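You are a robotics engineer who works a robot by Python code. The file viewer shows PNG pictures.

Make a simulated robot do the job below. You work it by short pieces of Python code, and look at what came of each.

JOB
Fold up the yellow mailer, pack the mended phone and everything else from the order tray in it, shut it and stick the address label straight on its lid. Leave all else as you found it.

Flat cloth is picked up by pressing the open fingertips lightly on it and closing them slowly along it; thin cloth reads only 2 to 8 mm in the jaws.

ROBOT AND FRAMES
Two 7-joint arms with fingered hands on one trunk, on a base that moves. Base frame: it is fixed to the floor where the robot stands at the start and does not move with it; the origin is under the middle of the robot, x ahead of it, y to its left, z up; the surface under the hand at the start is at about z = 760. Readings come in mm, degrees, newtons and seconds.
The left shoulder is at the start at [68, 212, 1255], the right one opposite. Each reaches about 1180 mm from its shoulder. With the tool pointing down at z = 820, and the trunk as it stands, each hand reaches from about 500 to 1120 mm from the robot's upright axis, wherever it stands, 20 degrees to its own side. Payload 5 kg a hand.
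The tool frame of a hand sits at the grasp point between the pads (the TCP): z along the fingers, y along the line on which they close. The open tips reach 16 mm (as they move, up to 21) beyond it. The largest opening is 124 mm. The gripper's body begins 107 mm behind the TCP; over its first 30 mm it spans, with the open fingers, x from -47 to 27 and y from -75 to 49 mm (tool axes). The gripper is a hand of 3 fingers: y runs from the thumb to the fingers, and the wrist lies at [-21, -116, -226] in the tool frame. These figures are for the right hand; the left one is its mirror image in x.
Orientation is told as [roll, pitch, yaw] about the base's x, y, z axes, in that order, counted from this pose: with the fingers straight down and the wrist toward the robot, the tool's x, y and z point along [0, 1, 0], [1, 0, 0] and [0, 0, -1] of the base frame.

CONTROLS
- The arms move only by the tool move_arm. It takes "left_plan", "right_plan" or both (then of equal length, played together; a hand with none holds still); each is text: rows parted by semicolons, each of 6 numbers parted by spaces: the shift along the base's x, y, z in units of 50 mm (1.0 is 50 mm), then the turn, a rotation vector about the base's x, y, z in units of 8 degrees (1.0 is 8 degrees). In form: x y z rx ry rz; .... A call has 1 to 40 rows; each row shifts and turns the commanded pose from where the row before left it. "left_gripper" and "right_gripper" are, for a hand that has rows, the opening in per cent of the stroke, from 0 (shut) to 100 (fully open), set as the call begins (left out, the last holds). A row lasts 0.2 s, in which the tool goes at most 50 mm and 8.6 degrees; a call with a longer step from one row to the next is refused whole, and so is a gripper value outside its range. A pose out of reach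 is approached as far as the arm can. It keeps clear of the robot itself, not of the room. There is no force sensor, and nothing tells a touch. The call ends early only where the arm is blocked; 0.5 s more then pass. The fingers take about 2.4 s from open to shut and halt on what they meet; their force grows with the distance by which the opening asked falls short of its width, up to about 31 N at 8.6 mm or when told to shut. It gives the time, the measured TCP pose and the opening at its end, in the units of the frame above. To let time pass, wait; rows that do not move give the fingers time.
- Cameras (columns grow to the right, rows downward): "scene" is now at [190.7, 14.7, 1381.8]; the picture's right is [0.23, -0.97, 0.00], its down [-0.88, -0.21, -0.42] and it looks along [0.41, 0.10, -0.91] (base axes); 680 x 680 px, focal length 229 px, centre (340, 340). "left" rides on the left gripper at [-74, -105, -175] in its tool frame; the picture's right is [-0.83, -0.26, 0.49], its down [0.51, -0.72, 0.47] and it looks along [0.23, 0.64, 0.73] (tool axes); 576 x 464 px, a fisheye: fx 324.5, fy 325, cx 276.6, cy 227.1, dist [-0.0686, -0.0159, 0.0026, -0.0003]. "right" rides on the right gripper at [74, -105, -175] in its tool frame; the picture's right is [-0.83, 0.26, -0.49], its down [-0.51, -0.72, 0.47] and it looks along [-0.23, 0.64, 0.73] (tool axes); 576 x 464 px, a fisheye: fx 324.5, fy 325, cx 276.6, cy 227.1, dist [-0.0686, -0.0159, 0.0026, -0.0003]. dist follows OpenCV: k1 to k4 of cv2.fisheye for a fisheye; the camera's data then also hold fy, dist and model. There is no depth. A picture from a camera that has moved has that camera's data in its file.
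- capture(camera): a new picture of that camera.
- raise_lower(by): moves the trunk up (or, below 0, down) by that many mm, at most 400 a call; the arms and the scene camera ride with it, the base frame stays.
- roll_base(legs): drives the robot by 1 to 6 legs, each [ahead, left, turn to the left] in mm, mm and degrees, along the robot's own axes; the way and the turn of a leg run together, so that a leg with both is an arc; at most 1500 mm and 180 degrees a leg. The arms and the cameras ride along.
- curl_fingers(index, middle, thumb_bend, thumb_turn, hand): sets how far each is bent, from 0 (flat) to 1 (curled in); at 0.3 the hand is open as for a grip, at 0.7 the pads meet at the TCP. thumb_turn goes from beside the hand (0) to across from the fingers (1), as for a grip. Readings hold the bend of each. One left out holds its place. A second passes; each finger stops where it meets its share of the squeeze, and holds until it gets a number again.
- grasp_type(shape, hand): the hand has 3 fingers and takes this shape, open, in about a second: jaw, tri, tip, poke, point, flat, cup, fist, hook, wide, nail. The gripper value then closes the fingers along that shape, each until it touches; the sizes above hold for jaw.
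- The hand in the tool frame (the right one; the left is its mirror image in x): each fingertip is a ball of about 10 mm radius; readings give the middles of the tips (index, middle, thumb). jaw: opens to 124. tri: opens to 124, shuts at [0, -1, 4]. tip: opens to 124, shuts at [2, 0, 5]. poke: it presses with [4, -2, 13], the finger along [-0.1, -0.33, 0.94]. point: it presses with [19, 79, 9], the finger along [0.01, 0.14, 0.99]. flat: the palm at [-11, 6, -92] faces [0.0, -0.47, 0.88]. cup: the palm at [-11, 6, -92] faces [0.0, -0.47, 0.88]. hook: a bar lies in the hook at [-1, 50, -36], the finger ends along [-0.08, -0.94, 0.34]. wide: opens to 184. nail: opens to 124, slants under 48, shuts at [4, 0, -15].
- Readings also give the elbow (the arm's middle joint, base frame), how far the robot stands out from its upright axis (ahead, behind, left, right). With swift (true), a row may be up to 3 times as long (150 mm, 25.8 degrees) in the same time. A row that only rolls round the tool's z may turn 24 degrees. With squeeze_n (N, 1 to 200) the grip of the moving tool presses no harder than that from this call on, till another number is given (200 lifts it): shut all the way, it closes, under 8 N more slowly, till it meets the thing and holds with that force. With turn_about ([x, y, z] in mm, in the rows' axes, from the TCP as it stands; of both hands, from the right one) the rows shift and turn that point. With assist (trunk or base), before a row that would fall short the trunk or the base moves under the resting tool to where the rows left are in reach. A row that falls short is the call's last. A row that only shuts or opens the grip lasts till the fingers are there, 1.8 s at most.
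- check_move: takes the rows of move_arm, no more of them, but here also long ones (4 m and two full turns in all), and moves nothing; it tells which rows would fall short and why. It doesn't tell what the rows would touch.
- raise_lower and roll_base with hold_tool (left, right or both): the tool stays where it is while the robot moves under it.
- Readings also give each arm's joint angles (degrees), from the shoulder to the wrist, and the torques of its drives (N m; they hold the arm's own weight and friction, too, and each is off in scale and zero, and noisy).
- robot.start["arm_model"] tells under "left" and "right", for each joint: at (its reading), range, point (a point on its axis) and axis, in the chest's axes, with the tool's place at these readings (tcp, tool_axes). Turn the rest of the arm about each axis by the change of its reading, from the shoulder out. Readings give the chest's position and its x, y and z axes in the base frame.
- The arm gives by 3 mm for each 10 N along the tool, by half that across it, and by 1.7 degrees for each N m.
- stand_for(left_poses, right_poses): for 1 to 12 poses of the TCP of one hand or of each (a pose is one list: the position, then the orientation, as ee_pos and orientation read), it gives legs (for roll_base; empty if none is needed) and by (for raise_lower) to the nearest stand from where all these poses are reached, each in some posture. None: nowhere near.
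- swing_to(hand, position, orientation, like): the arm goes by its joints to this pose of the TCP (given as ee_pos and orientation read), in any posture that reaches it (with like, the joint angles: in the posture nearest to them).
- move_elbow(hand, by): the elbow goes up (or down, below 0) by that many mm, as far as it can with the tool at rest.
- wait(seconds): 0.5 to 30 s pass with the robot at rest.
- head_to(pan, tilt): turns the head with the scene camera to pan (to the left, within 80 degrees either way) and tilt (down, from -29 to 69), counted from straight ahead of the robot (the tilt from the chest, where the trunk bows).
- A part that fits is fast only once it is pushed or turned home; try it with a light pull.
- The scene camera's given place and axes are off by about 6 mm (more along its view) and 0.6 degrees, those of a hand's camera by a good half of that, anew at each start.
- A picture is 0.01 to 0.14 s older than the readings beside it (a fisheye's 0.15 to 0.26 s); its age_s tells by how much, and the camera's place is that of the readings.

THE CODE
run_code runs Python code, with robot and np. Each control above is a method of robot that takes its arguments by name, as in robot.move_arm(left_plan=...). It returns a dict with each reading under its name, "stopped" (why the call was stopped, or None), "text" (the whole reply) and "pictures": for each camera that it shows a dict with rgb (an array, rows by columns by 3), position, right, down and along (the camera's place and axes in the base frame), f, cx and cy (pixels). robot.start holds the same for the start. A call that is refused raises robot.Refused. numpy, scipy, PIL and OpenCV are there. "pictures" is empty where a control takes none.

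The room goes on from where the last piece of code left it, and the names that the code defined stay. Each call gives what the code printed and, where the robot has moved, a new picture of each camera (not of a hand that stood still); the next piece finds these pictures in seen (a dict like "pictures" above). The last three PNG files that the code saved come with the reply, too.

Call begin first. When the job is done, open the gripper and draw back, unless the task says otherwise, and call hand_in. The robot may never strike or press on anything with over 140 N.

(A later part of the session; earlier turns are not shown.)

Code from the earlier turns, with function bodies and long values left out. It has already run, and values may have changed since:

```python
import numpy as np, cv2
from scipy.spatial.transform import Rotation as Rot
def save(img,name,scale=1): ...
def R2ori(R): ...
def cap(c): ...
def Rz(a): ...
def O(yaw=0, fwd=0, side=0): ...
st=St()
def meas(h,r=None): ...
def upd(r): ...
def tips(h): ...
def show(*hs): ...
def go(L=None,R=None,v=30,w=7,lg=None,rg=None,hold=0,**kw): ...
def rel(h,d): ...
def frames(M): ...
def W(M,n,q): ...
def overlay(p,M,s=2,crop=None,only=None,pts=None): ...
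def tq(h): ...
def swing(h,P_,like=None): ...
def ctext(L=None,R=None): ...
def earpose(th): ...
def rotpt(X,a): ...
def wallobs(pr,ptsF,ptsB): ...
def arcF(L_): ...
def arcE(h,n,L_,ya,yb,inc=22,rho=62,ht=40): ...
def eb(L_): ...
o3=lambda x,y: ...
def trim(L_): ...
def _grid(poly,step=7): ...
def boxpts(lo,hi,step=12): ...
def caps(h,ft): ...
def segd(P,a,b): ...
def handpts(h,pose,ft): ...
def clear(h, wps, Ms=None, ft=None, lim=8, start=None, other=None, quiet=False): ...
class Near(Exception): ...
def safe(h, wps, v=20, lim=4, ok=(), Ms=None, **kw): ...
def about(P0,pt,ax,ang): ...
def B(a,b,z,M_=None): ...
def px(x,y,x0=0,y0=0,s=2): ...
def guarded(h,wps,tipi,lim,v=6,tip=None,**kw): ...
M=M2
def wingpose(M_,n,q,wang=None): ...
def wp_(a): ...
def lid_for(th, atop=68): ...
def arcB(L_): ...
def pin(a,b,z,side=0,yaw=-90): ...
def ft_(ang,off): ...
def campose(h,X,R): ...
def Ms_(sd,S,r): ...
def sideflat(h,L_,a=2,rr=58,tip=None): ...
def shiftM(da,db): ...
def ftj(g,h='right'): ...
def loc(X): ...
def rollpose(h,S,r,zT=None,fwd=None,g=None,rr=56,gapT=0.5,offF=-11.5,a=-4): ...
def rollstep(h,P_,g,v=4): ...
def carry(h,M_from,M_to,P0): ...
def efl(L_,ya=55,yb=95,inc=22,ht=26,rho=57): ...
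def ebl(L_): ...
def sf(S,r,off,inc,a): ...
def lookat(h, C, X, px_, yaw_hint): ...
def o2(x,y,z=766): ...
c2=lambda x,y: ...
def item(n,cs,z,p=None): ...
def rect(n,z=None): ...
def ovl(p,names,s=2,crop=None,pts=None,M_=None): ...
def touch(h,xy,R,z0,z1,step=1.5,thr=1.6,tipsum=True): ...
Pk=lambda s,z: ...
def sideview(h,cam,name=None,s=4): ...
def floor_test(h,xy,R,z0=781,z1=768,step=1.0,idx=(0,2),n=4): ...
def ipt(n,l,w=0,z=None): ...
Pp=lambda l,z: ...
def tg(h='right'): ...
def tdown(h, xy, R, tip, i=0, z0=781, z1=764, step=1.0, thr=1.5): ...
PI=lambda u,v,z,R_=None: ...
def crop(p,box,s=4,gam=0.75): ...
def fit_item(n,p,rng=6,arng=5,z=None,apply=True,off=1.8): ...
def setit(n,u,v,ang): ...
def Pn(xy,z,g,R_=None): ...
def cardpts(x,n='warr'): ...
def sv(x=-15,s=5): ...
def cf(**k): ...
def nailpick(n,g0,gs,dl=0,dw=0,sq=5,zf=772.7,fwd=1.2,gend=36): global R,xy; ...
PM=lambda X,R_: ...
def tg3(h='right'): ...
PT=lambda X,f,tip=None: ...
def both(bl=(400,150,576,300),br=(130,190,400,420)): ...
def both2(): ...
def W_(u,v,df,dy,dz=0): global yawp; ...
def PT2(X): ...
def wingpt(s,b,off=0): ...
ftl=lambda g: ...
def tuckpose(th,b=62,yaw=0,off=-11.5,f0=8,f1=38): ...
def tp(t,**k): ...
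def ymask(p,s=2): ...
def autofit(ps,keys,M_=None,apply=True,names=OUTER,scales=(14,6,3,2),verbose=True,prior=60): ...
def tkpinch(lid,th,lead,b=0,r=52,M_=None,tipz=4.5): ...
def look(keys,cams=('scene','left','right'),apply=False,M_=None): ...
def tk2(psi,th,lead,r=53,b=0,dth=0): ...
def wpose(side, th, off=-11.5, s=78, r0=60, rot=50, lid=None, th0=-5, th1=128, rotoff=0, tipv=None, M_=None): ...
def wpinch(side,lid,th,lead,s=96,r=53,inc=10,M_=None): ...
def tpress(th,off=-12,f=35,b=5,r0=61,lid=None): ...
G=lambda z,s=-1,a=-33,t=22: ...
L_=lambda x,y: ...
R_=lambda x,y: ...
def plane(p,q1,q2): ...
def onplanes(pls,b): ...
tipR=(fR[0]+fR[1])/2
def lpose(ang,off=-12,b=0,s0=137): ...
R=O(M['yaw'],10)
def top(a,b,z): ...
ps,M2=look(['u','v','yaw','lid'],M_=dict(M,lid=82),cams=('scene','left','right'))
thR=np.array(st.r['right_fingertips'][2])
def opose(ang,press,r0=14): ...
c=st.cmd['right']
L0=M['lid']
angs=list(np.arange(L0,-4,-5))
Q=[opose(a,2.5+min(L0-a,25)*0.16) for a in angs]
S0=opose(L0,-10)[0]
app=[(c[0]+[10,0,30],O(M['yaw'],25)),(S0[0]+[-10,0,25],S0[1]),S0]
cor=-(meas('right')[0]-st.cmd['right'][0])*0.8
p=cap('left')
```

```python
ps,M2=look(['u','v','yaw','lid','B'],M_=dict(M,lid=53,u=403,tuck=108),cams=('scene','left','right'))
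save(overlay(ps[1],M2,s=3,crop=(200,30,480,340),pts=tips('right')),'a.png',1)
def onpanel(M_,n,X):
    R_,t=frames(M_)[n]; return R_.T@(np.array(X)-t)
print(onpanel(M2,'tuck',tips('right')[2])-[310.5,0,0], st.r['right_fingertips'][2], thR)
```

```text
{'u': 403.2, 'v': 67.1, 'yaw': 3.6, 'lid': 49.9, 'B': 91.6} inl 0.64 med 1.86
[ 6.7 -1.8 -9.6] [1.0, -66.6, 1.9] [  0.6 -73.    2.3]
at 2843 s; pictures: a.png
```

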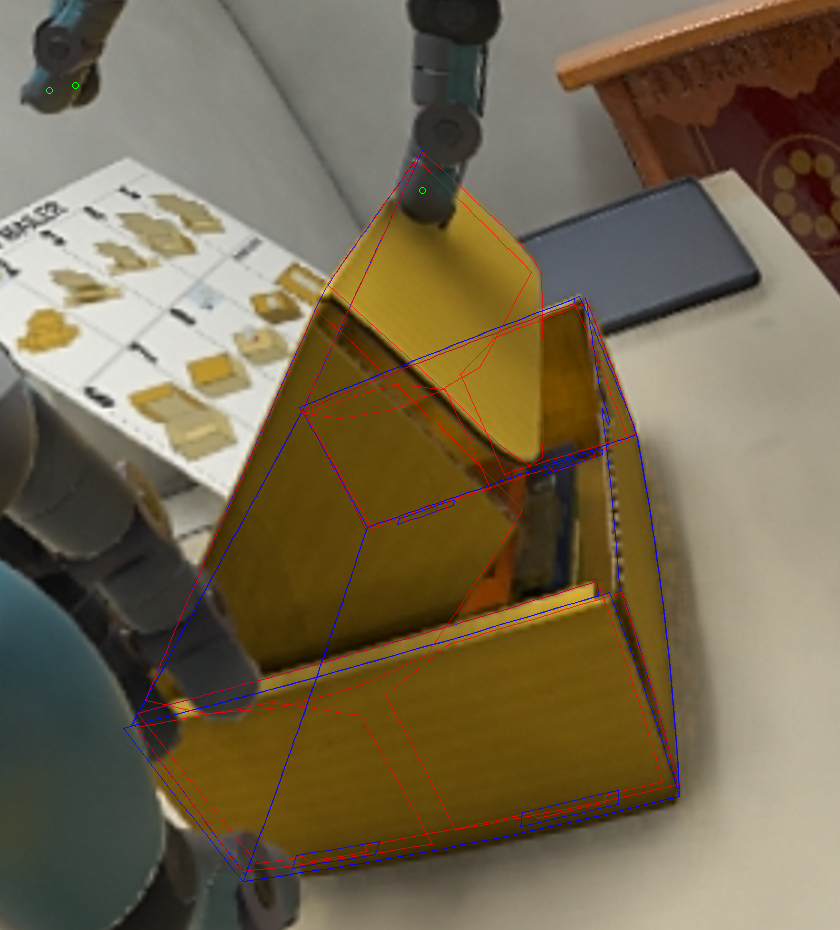

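```python
M.update({k:M2[k] for k in ('u','v','yaw','lid','B')}); M['tuck']=107
Hh=W(M,'lid',(156,0)); X0=tips('right')[2]; c=st.cmd['right']; axl=Rz(M['yaw'])@[0,1,0]
tv=c[1].T@(X0-c[0]); f0=46.
path=[]
for d in np.arange(5,57,5.1):
    Xn=about((X0,np.eye(3)),Hh,axl,d)[0]; Xn=Hh+(Xn-Hh)*(1-min(d,20)/20*1.5/162)
    R_=Rot.from_rotvec(axl*np.radians(d*0.3)).as_matrix()@c[1]; path.append((Xn-R_@tv,R_))
print(loc(path[-1][0]+path[-1][1]@tv),R2ori(path[-1][1]))
ctext(R=path)
go(R=path[:5],v=3.5,w=2,hold=1); tg3()
p=cap('left'); save(crop(p,(140,10,480,340),2),'a.png',1)
go(R=path[5:],v=3.5,w=2,hold=4); tg3()
p=cap('left'); save(crop(p,(140,10,480,340),2),'b.png',1)
go(R=rel('right',[-6,0,35]),v=4,hold=3)
ps,M2=look(['u','v','yaw','lid'],M_=dict(M,lid=10,B=88),cams=('scene','left','right'))
save(overlay(ps[1],M2,s=3,crop=(140,10,480,340)),'c.png',1)
```

```text
[ 80.2  -1.8 237.3] [  0.1 -29.4   3.8]
every row is in reach
  gap 109.4 tips [[510.9, 80.9, 1062.8], [514.5, 56.3, 1062.8], [401.5, 64.4, 978.4]] err [-1.8 -0.8 -0.4]
  gap 109.8 tips [[605.0, 85.5, 1066.1], [608.6, 60.9, 1065.6], [483.2, 69.1, 1001.9]] err [-1.8 -2.1  1.6]
{'u': 406.4, 'v': 66.6, 'yaw': 3.6, 'lid': 16.4} inl 0.82 med 1.49
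at 2861 s; pictures: scene, right, a.png, b.png, c.png
```

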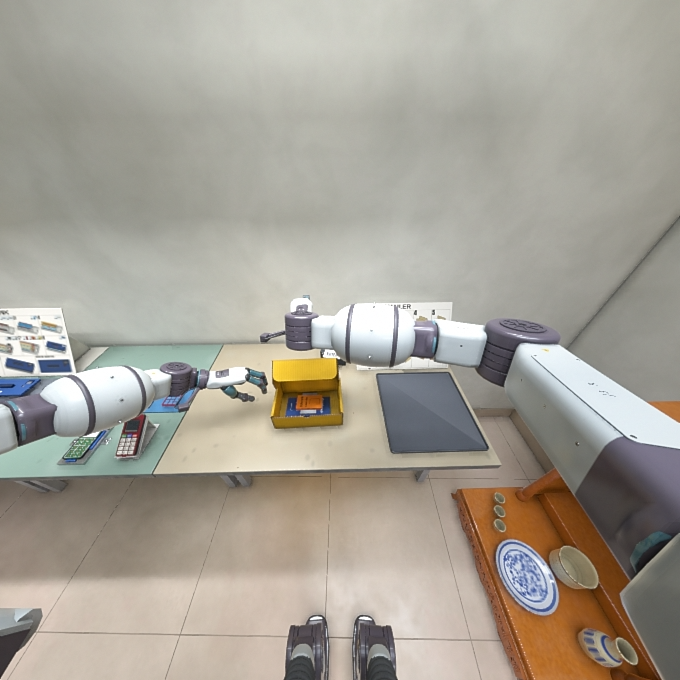

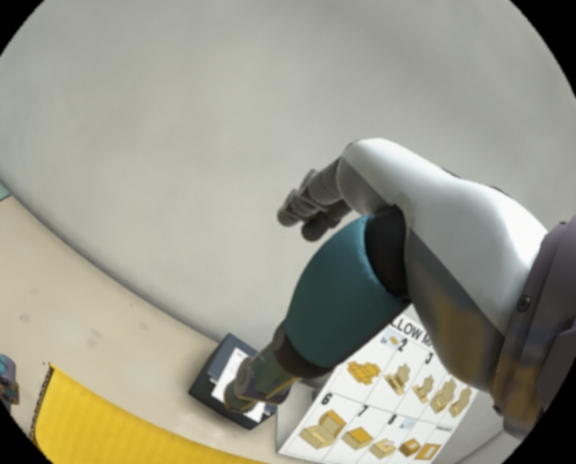

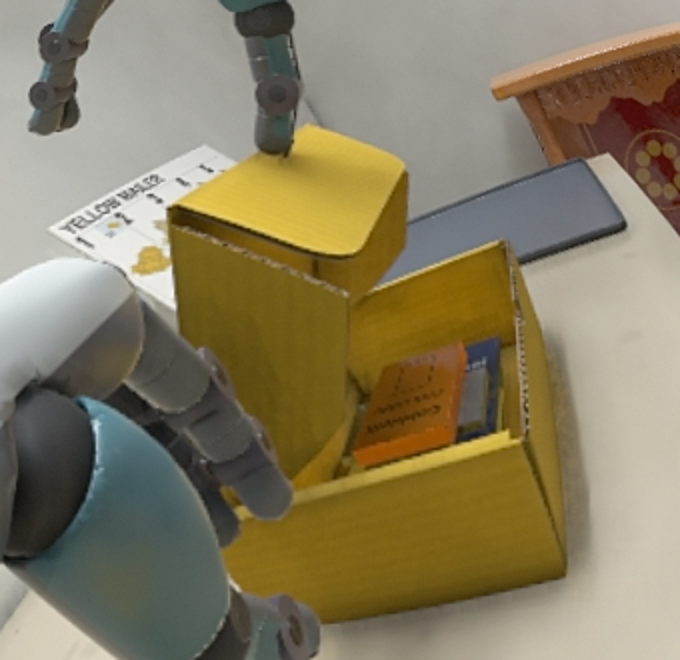

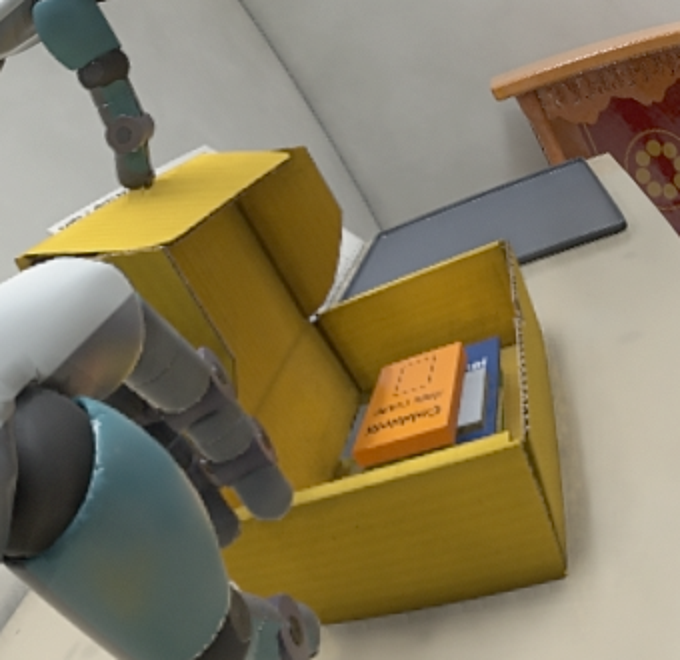

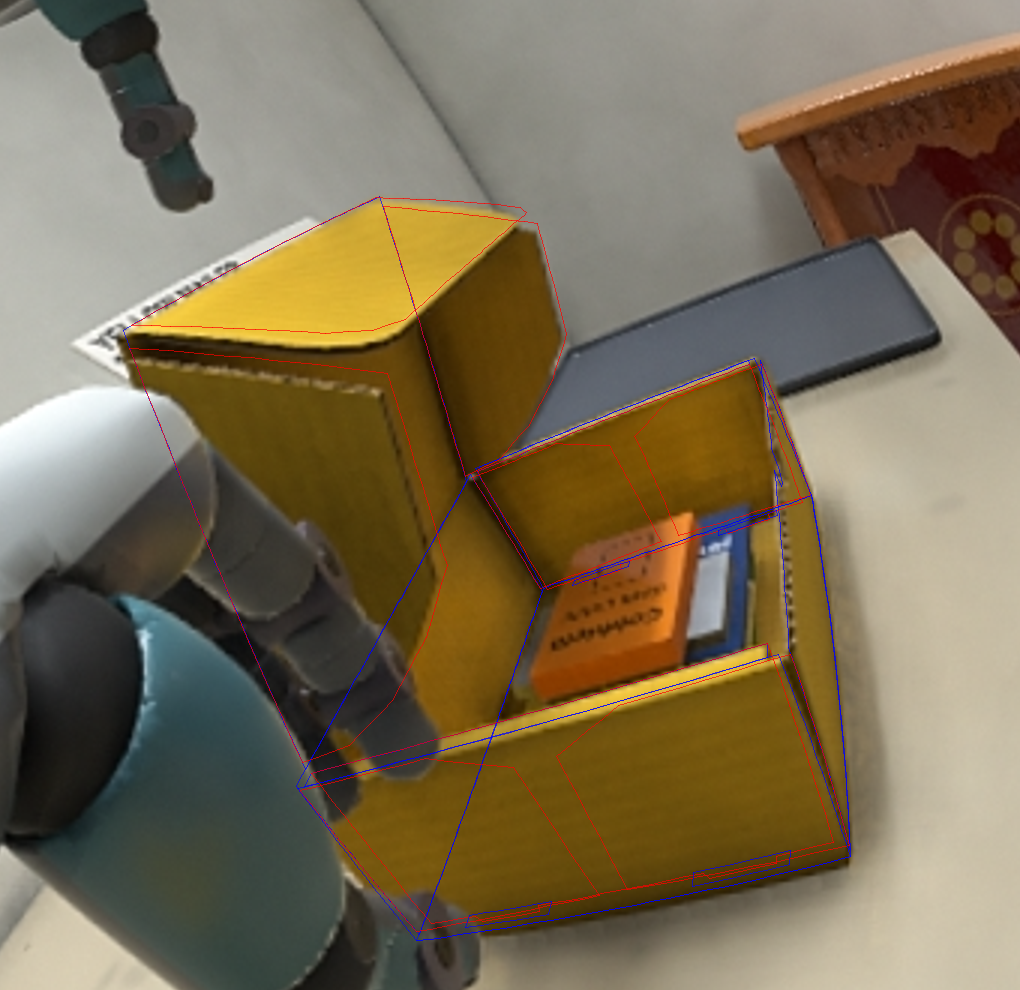

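```python
M.update(u=406.4,v=66.6,yaw=3.6,lid=16.6,B=88,tuck=108)
go(R=rel('right',[-30,0,10]),rg=45,hold=7)
thR=np.array(st.r['right_fingertips'][2]); print(thR)
def upose(lid,th,f,extra=0,r=54,b=0):
    M2=dict(M,lid=lid,tuck=th); ab=lid+M['B']-90+th
    X=W(M2,'tuck',(310.5+r,b,11.5+extra+(72-r)*np.tan(np.radians(max(ab-f,0))))); R_=O(M['yaw'],f)
    return (X-R_@thR,R_),M2
Q=[upose(*a) for a in ((16.6,108,88),(11,104,88),(6,98,88),(3,90,87),(3,80,82),(3,70,76),(3,60,68),(3,50,60))]
S0=upose(16.6,108,88,extra=10)[0]; S1=(S0[0]-S0[1][:,2]*55,S0[1]); c=st.cmd['right']
app=[(np.array([350,60,1070.]),O(M['yaw'],50)),S1,S0]
clear('right',app,lim=20); ctext(R=app+[q[0] for q in Q])
clear('right',[q[0] for q in Q],Ms=[q[1] for q in Q],lim=25)
```

```text
[  0.1 -39.3   4.1]
right near: {'tuck/tip2': (6, 2), 'tuck/th': (7, 2), 'lid/tip0': (19, 2), 'tuck/tip0': (17, 2), 'lid/tip1': (20, 2), 'tuck/tip1': (18, 2)}
every row is in reach
right near: {'tuck/th': (0, 0), 'tuck/tip2': (1, 7)}
at 2865 s; pictures: scene, right
```

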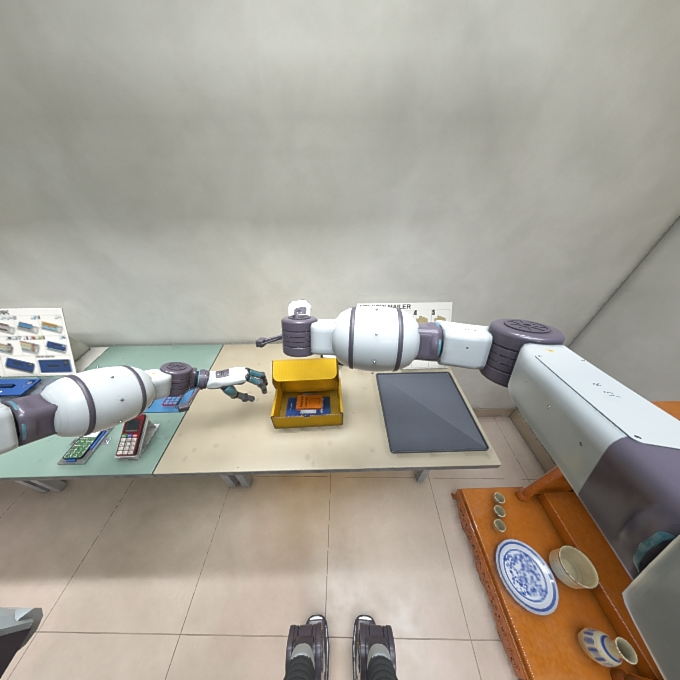

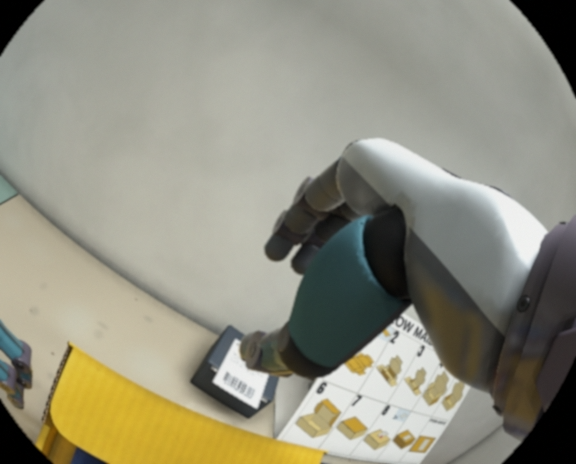

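```python
safe('right',app[:2],v=16,w=5,lim=8,hold=1); show('right')
go(R=S0,v=7,hold=1); tg3()
p=cap('left'); save(overlay(p,M,s=2,crop=(140,10,520,340),pts=tips('right')),'a.png',1)
go(R=[q[0] for q in Q],v=4,w=2.5,hold=5); tg3()
p=cap('left'); save(overlay(p,Q[-1][1],s=2,crop=(100,0,480,340),pts=tips('right')),'b.png',1)
go(R=[q[0] for q in Q[::-1][1:5]],v=3.5,w=2.5,hold=2)
c=st.cmd['right']; go(R=(c[0]-c[1][:,2]*50,c[1]),v=7,hold=1)
ps,M2=look(['u','v','yaw','lid','tuck'],M_=dict(M,lid=10,tuck=70))
save(overlay(ps[1],M2,s=3,crop=(140,10,480,340)),'c.png',1)
```

```text
right pos [361.8  63.5 971.2] err [-2.5 -0.4 -0.9] rerr [-0.2 -0.   0. ] gap 56.5 tips [[367.4, 72.9, 1008.9], [368.6, 48.8, 1009.0], [364.5, 63.6, 931.8]] q [54.0, 17.6, -104.1, 92.4, -81.1, -98.0, 109.3] elb [ 100.9 -375.2 1043. ]
  gap 56.5 tips [[421.8, 75.1, 1008.5], [423.0, 51.0, 1008.6], [418.9, 65.9, 931.4]] err [-3.  -1.6  0.6]
  gap 55.7 tips [[471.6, 78.7, 1085.2], [472.9, 54.7, 1085.3], [433.5, 67.2, 1019.5]] err [-3.2 -1.   0.2]
{'u': 406.1, 'v': 66.7, 'yaw': 3.7, 'lid': 13.6, 'tuck': 76.1} inl 0.64 med 2.09
at 2883 s; pictures: scene, right, a.png, b.png, c.png
```

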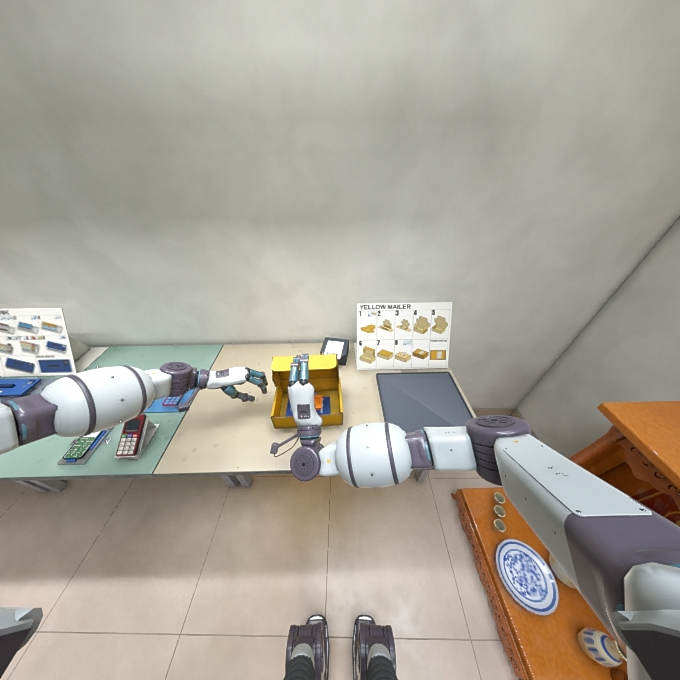

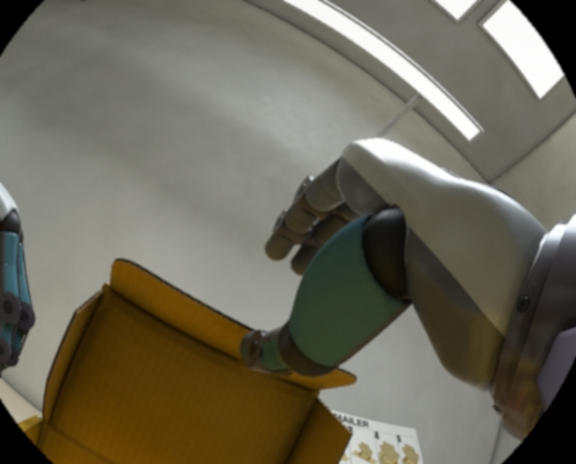

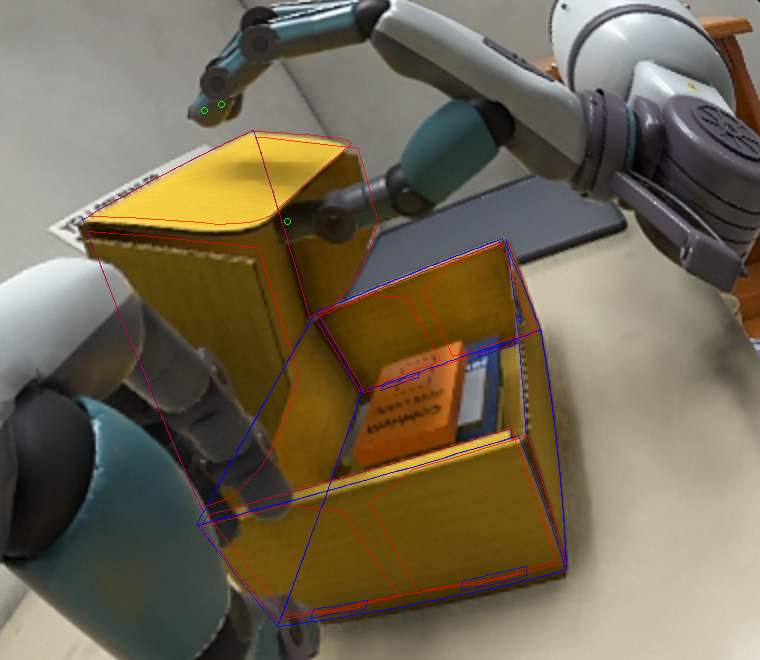

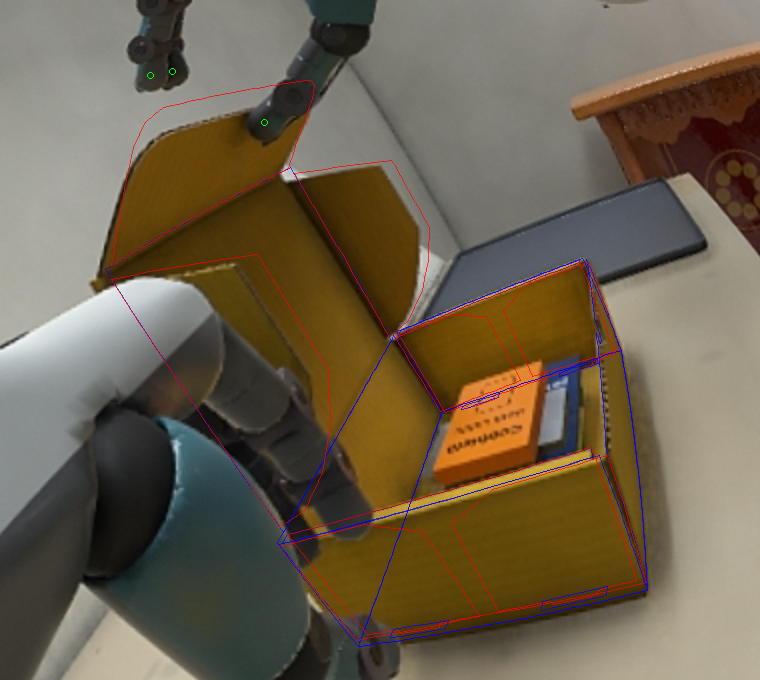

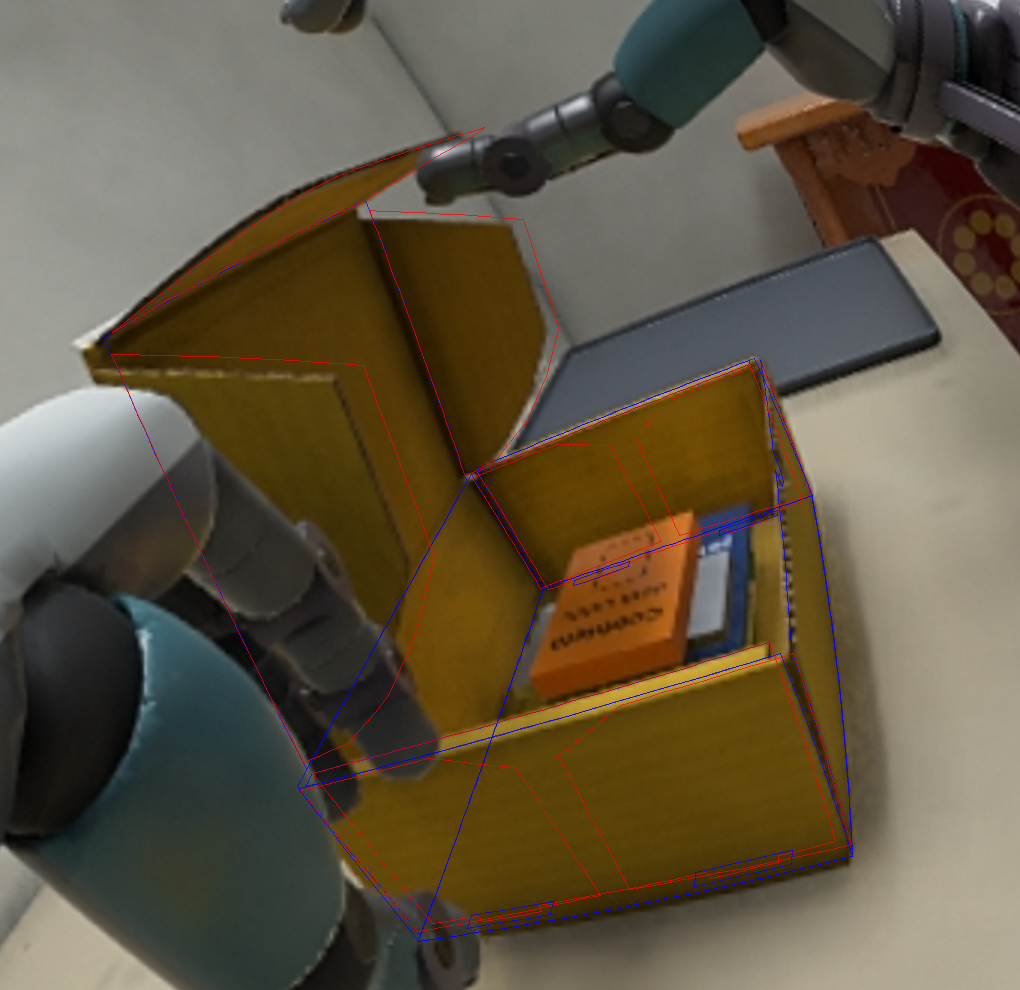

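```python
M.update(lid=11.3,tuck=77)
Q=[upose(*a,r=52) for a in ((11.3,77,84),(7,70,78),(3,60,68),(2,50,60),(2,40,52),(2,31,45))]
S0=upose(11.3,77,84,extra=8,r=52)[0]
clear('right',[S0],lim=15); ctext(R=[S0]+[q[0] for q in Q])
go(R=S0,v=7); go(R=[q[0] for q in Q],v=4,w=2.5,hold=5); tg3()
p=cap('left'); save(overlay(p,Q[-1][1],s=2,crop=(100,0,480,340),pts=tips('right')),'b.png',1)
go(R=[q[0] for q in Q[::-1][1:5]],v=3.5,w=2.5,hold=2)
c=st.cmd['right']; go(R=(c[0]-c[1][:,2]*55,c[1]),v=7,hold=1)
ps,M2=look(['u','v','yaw','lid','tuck','wL','wR'],M_=dict(M,lid=9,tuck=62))
save(overlay(ps[1],M2,s=3,crop=(140,10,480,340)),'c.png',1)
save(overlay(ps[2],M2,s=3,crop=(0,200,440,464)),'a.png',1)
```

```text
right near: {'tuck/th': (10, 0), 'tuck/tip2': (5, 0)}
every row is in reach
  gap 56.4 tips [[501.5, 81.6, 1088.1], [502.9, 57.6, 1088.3], [446.3, 69.6, 1035.2]] err [-4.3 -0.2  1.9]
{'u': 406.1, 'v': 67.2, 'yaw': 3.8, 'lid': 6.0, 'tuck': 73.5, 'wL': 93.2, 'wR': 91.0} inl 0.62 med 2.16
at 2897 s; pictures: scene, right, b.png, c.png, a.png
```

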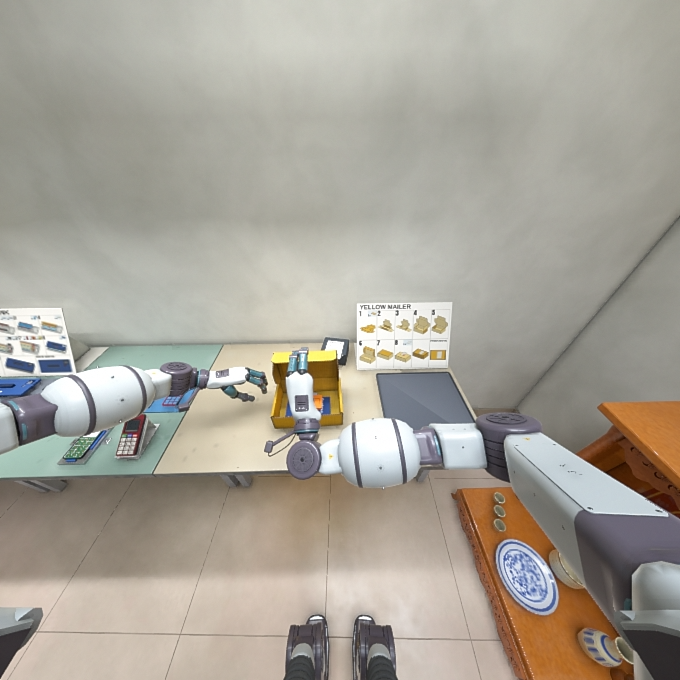

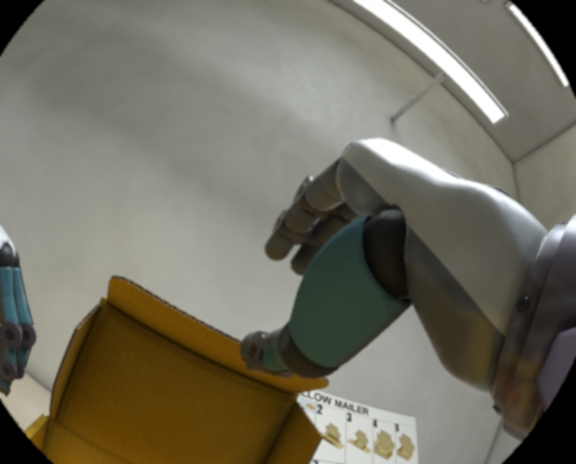

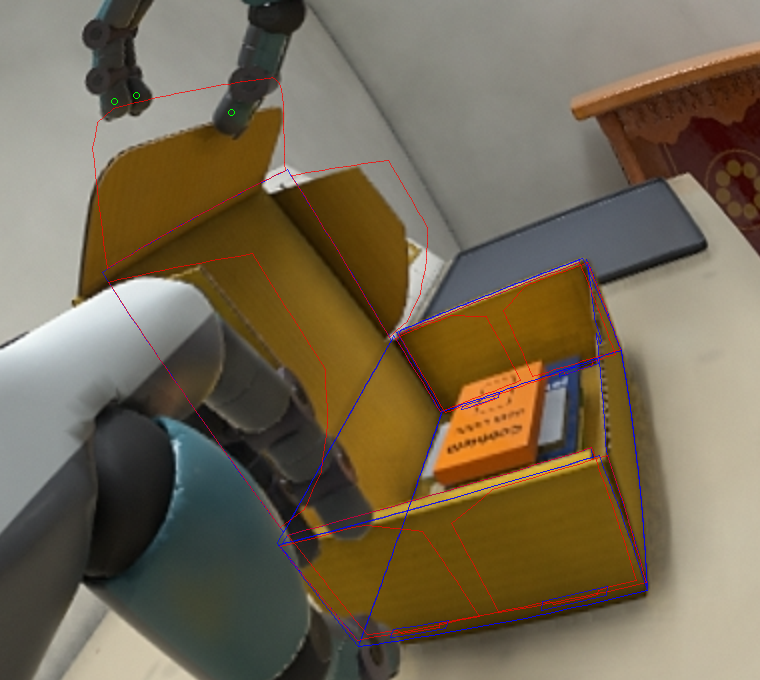

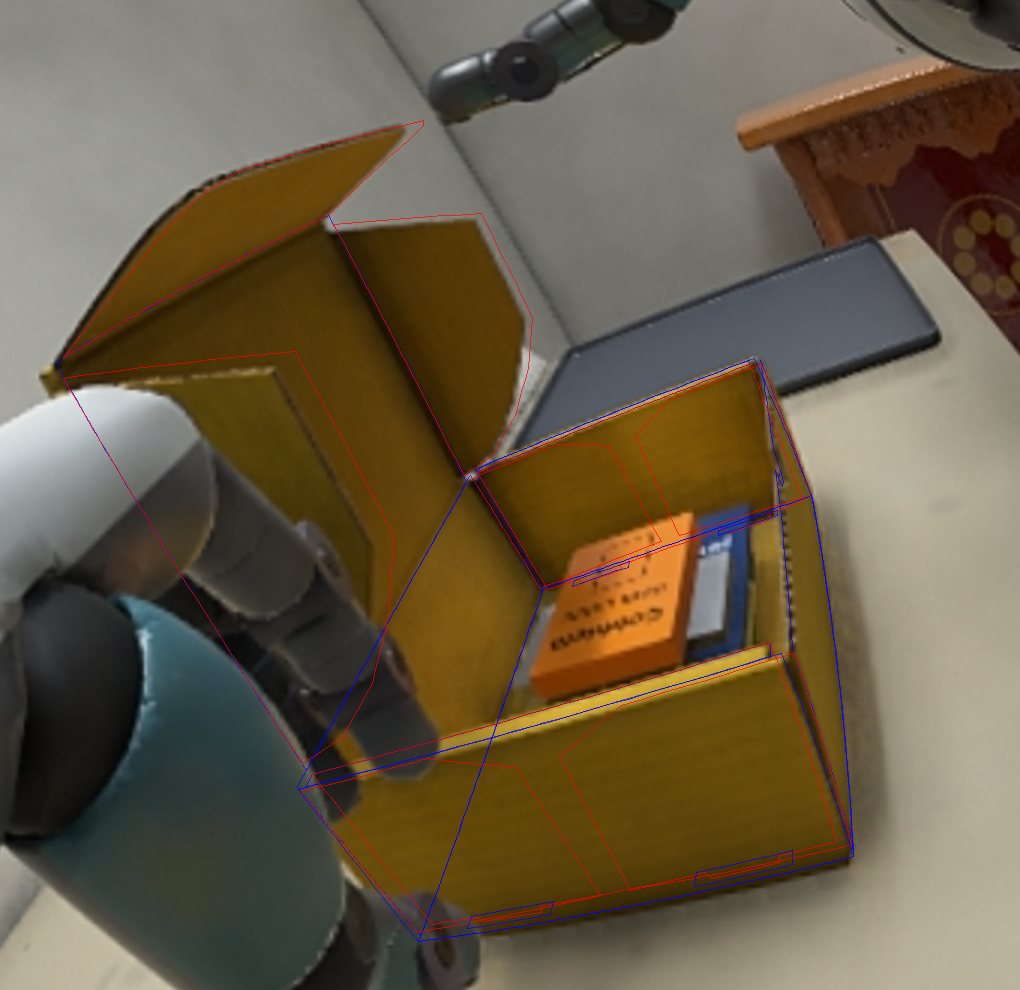

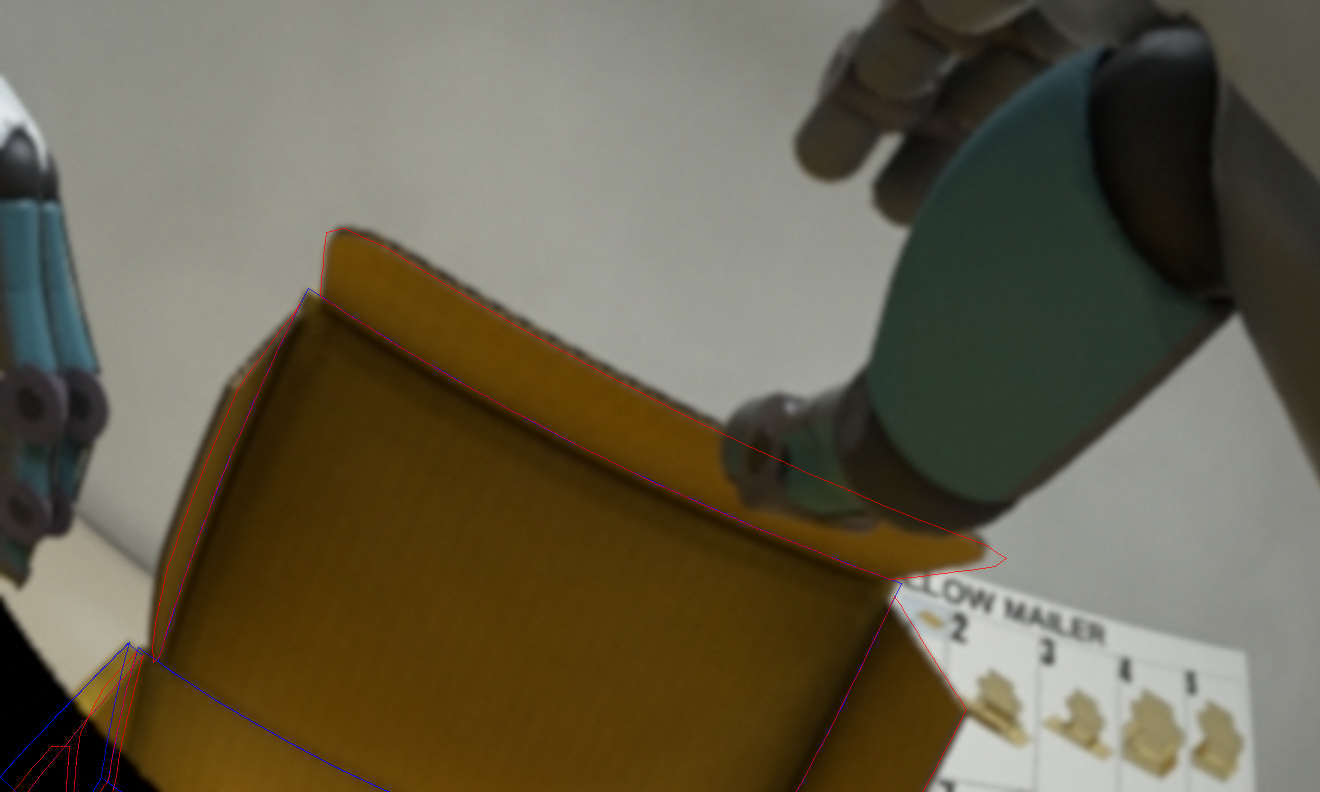

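```python
M.update(u=406.2,v=67,yaw=3.7,lid=5.3,tuck=73.5)
Q=[tkpinch(*a,r=54) for a in ((5.3,73.5,8),(5,62,2),(5,50,-2),(5,38,-4),(5,27,-5))]
P1=Q[0][0]; P1o=(P1[0]-P1[1][:,2]*45,P1[1])
clear('right',[P1o,P1],lim=15); ctext(R=[P1o]+[q[0] for q in Q])
go(R=P1o,v=8,rg=32); go(R=P1,v=7,hold=1); tg3()
cor=-(meas('right')[0]-st.cmd['right'][0])*0.8
go(R=(P1[0]+cor,P1[1]),v=3,rg=0,squeeze_n=200,hold=7); tg3()
go(R=[(q[0][0]+cor,q[0][1]) for q in Q[1:]],v=3.5,w=2.5,hold=4); tg3()
ps,M2=look(['u','v','yaw','lid','tuck'],M_=dict(M,lid=5,tuck=30))
save(overlay(ps[1],M2,s=2,crop=(100,0,480,340),pts=tips('right')),'b.png',1)
```

```text
right near: {}
every row is in reach
  gap 38.0 tips [[426.1, 75.9, 1034.6], [427.4, 53.7, 1034.5], [419.4, 67.9, 975.9]] err [-3.3 -0.5 -1.1]
  gap 0.0 tips [[425.4, 73.7, 1012.9], [426.2, 53.0, 1013.8], [423.1, 66.9, 997.2]] err [-3.9 -1.1 -1.2]
  gap 0.0 tips [[457.8, 75.9, 1044.0], [459.8, 53.4, 1045.0], [442.7, 67.3, 1038.3]] err [-3.  -2.2  0.2]
{'u': 407.3, 'v': 66.3, 'yaw': 3.3, 'lid': 2.7, 'tuck': 37.2} inl 0.71 med 1.9
at 2910 s; pictures: scene, right, b.png
```

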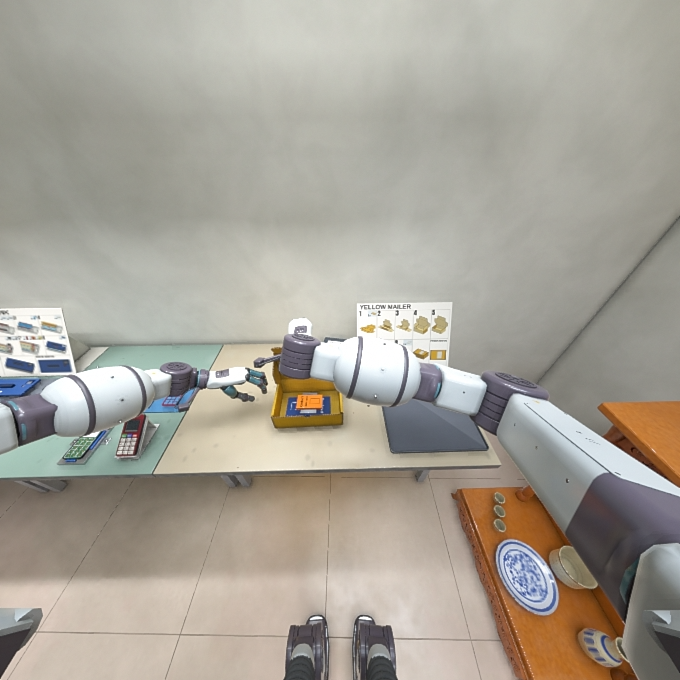

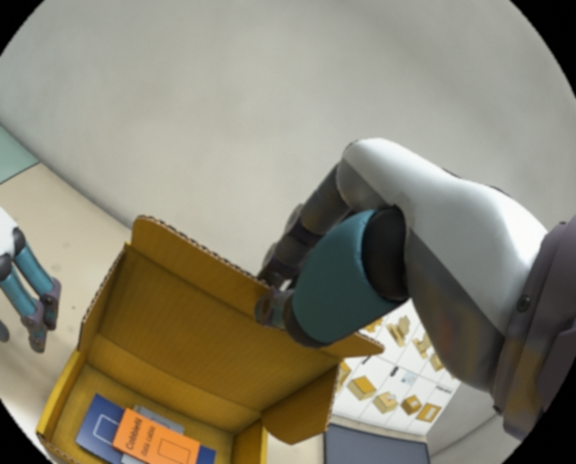

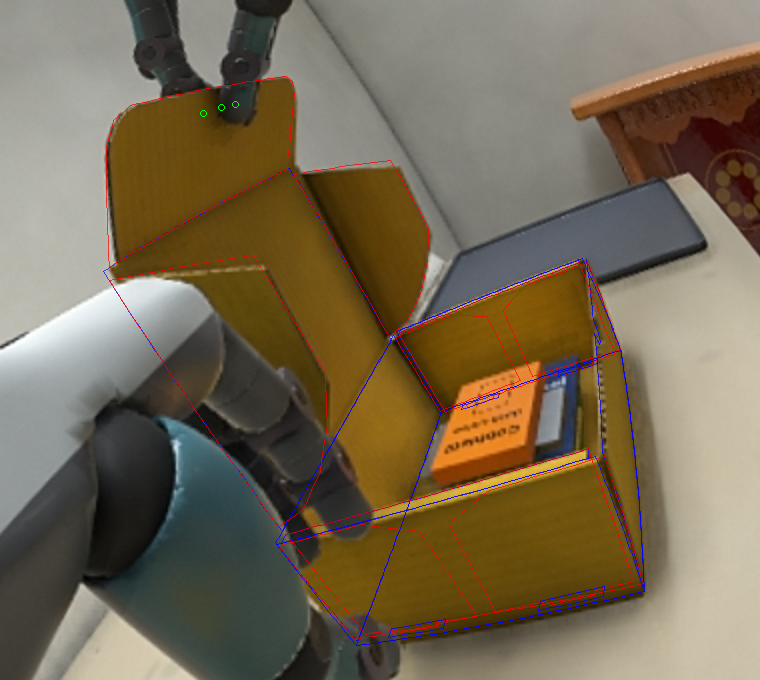

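```python
go(R=[(q[0][0]+cor,q[0][1]) for q in [tkpinch(6,38,3,r=54),tkpinch(7,46,8,r=54)]],v=3.5,w=2.5,hold=1)
go(R=rel('right',[0,0,0]),rg=45,hold=7)
c=st.cmd['right']; go(R=(c[0]-c[1][:,2]*50+[0,0,8],c[1]),v=8,hold=1)
ps,M2=look(['u','v','yaw','lid','tuck'],M_=dict(M,lid=7,tuck=48))
save(overlay(ps[1],M2,s=3,crop=(140,10,480,340)),'c.png',1)
M.update({k:M2[k] for k in ('u','v','yaw','lid','tuck')})
fL=np.array(ftl(45)); tipL=(fL[0]+fL[1])/2
def stoppose(gap=0,dz=0,db=0):
    R_=O(M['yaw']-35,0,-50); X=B(0,0,0)+Rz(M['yaw'])@[79+1.5+1.5+10+gap,92+db,800+dz]; X[2]=800+dz
    P=(X-R_@tipL,R_); ta=[loc(P[0]+R_@t)[0] for t in fL[:2]]; return (P[0]+Rz(M['yaw'])@[92+gap-min(ta),0,0],R_)
app=[(np.array([440,300,870.]),O(-50,10,-25)),stoppose(15,25,50),stoppose(12),stoppose(0)]
clear('left',app,ft=fL.tolist(),lim=20); ctext(L=app)
print([loc(app[-1][0]+app[-1][1]@t).round(1) for t in fL], loc(app[-1][0]+app[-1][1]@[21,-116,-226]))
```

```text
{'u': 407.4, 'v': 67.1, 'yaw': 3.7, 'lid': 5.9, 'tuck': 51.5} inl 0.57 med 2.16
left near: {'SL/tip0': (17, 2), 'B/tip0': (1, 3), 'eBL/tip0': (14, 2), 'lid/tip0': (18, 2), 'IL/tip0': (19, 2), 'wL/tip0': (19, 2), 'eBL/tip2': (4, 3), 'SL/tip2': (1, 2), 'IL/tip2': (8, 3), 'eBL/th': (17, 3), 'SL/th': (13, 2), 'IL/th': (20, 3), 'B/f0': (13, 3), 'lid/f0': (18, 3), 'B/tip1': (10, 3), 'eBL/tip1': (19, 3)}
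every row is in reach
[array([92. , 85.7, 47.2]), array([100.8,  98.3,  28.8]), array([ 32.7, 135.1,  41.8])] [ 78.  334.5 173.2]
at 2919 s; pictures: scene, right, c.png
```

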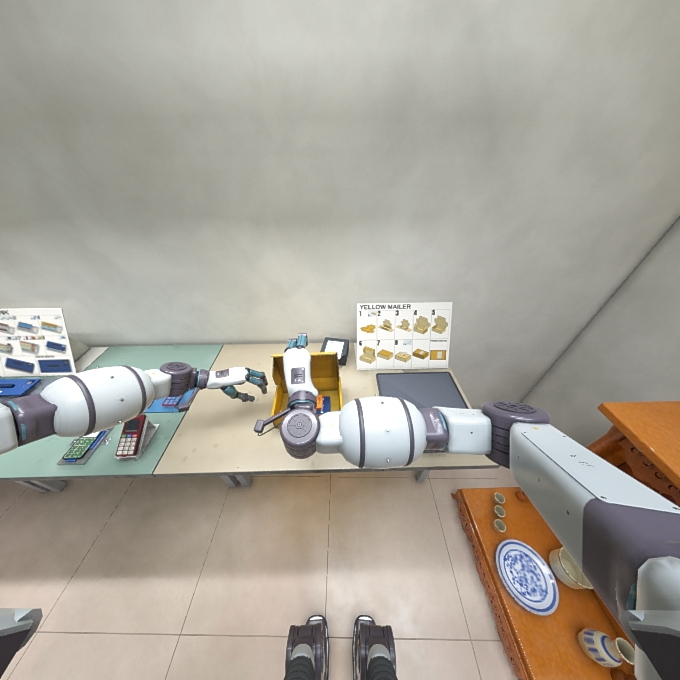

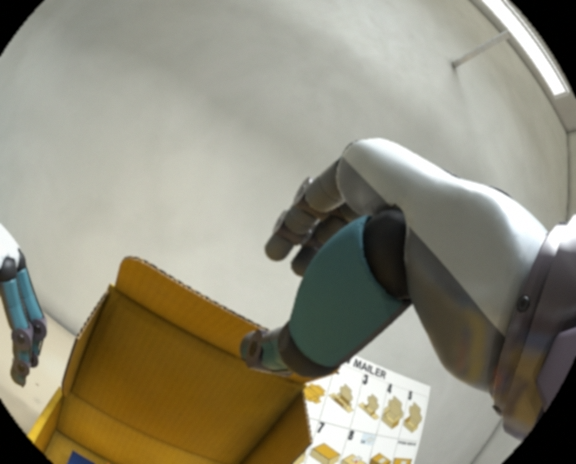

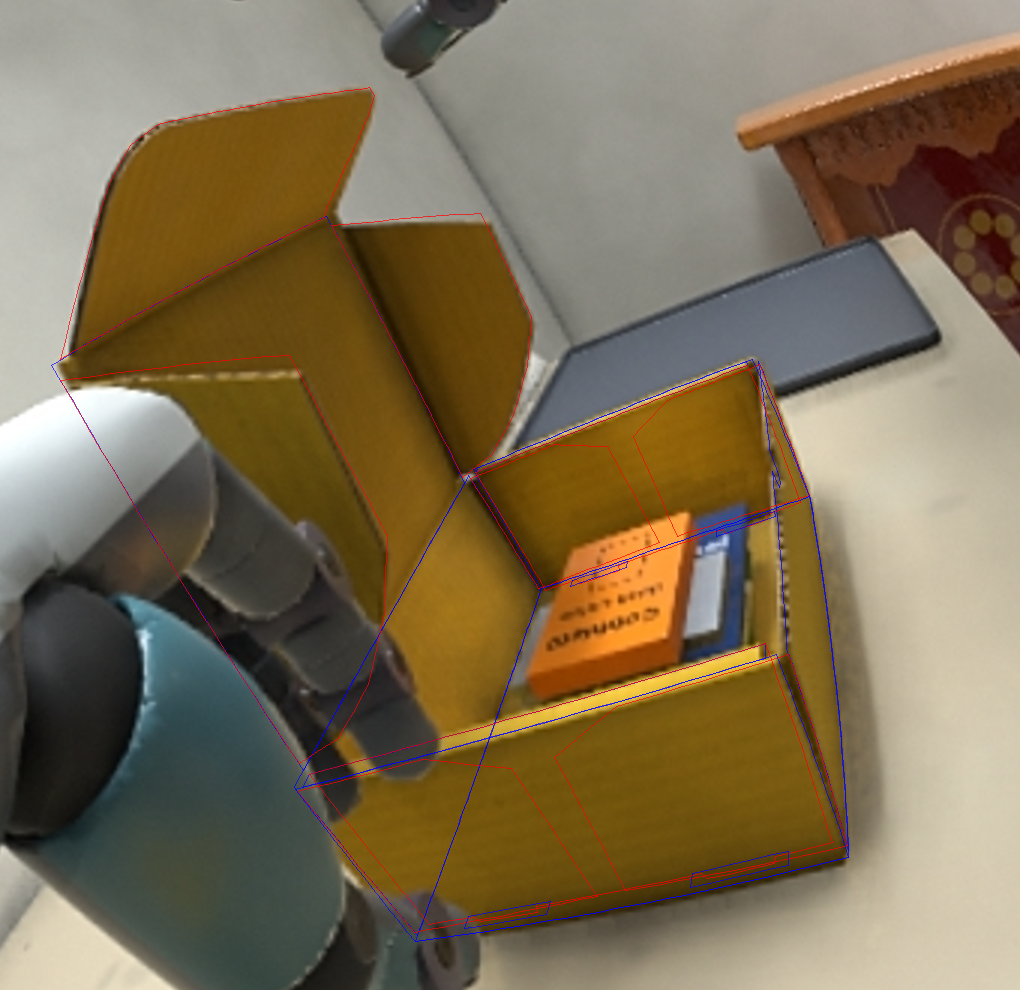

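```python
M.update(lid=6.8,tuck=50)
app=[(np.array([440,300,870.]),O(-50,10,-25)),stoppose(15,15,55),stoppose(12,-4,8),stoppose(4,-4,8)]
go(L=rel('left',[0,15,0]),lg=45,hold=4)
safe('left',app,v=12,w=5,lim=3,hold=1); tg3('left'); print([loc(t).round(1) for t in tips('left')])
c=st.cmd['right']; go(R=(c[0]+[0,0,40],c[1]),rg=100,hold=6)
thR=np.array(st.r['right_fingertips'][2]); print(thR)
def cpose(lid,th,extra=0,b=76,M_=None):
    M2=dict(M_ or M,lid=lid,tuck=th); al=lid+M2['B']-90+th; f=np.interp(al,[55,170],[0,58]); r=57-np.radians(al-55-f)*10
    X=W(M2,'tuck',(310.5+r,b,-11.5-extra)); R_=O(M2['yaw'],f)
    return (X-R_@thR,R_),M2
sch=[(6.8,50),(9,58),(11,66),(13,75),(16,85),(19,95),(23,103),(30,104),(37,104),(44,104),(51,104),(58,104),(63,104),(68,104),(73,104)]
Q=[cpose(*a) for a in sch]; S0=cpose(6.8,50,extra=14)[0]
appR=[(np.array([440,100,1120.]),O(M['yaw'],30)),(S0[0]+[0,0,25],S0[1]),S0]
clear('right',appR,lim=20); ctext(R=appR+[q[0] for q in Q])
clear('right',[q[0] for q in Q],Ms=[q[1] for q in Q],lim=25)
p=cap('left'); save(overlay(p,M,s=2,pts=tips('left')),'a.png',1)
```

```text
gap 52.4 tips [[498.5, 166.8, 801.3], [505.7, 180.0, 782.4], [437.7, 210.7, 796.3]] err [ 2.2 -0.8 -3.8]
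[array([97.3, 93.6, 39.3]), array([105.4, 106.4,  20.4]), array([ 39.5, 141.4,  34.3])]
[ -0.3 -73.6   1.9]
right near: {'tuck/tip2': (15, 2)}
every row is in reach
right near: {'tuck/th': (15, 14), 'tuck/tip2': (1, 14), 'F/tip2': (-5, 14), 'F/th': (10, 14)}
at 2926 s; pictures: scene, right, left, a.png
```

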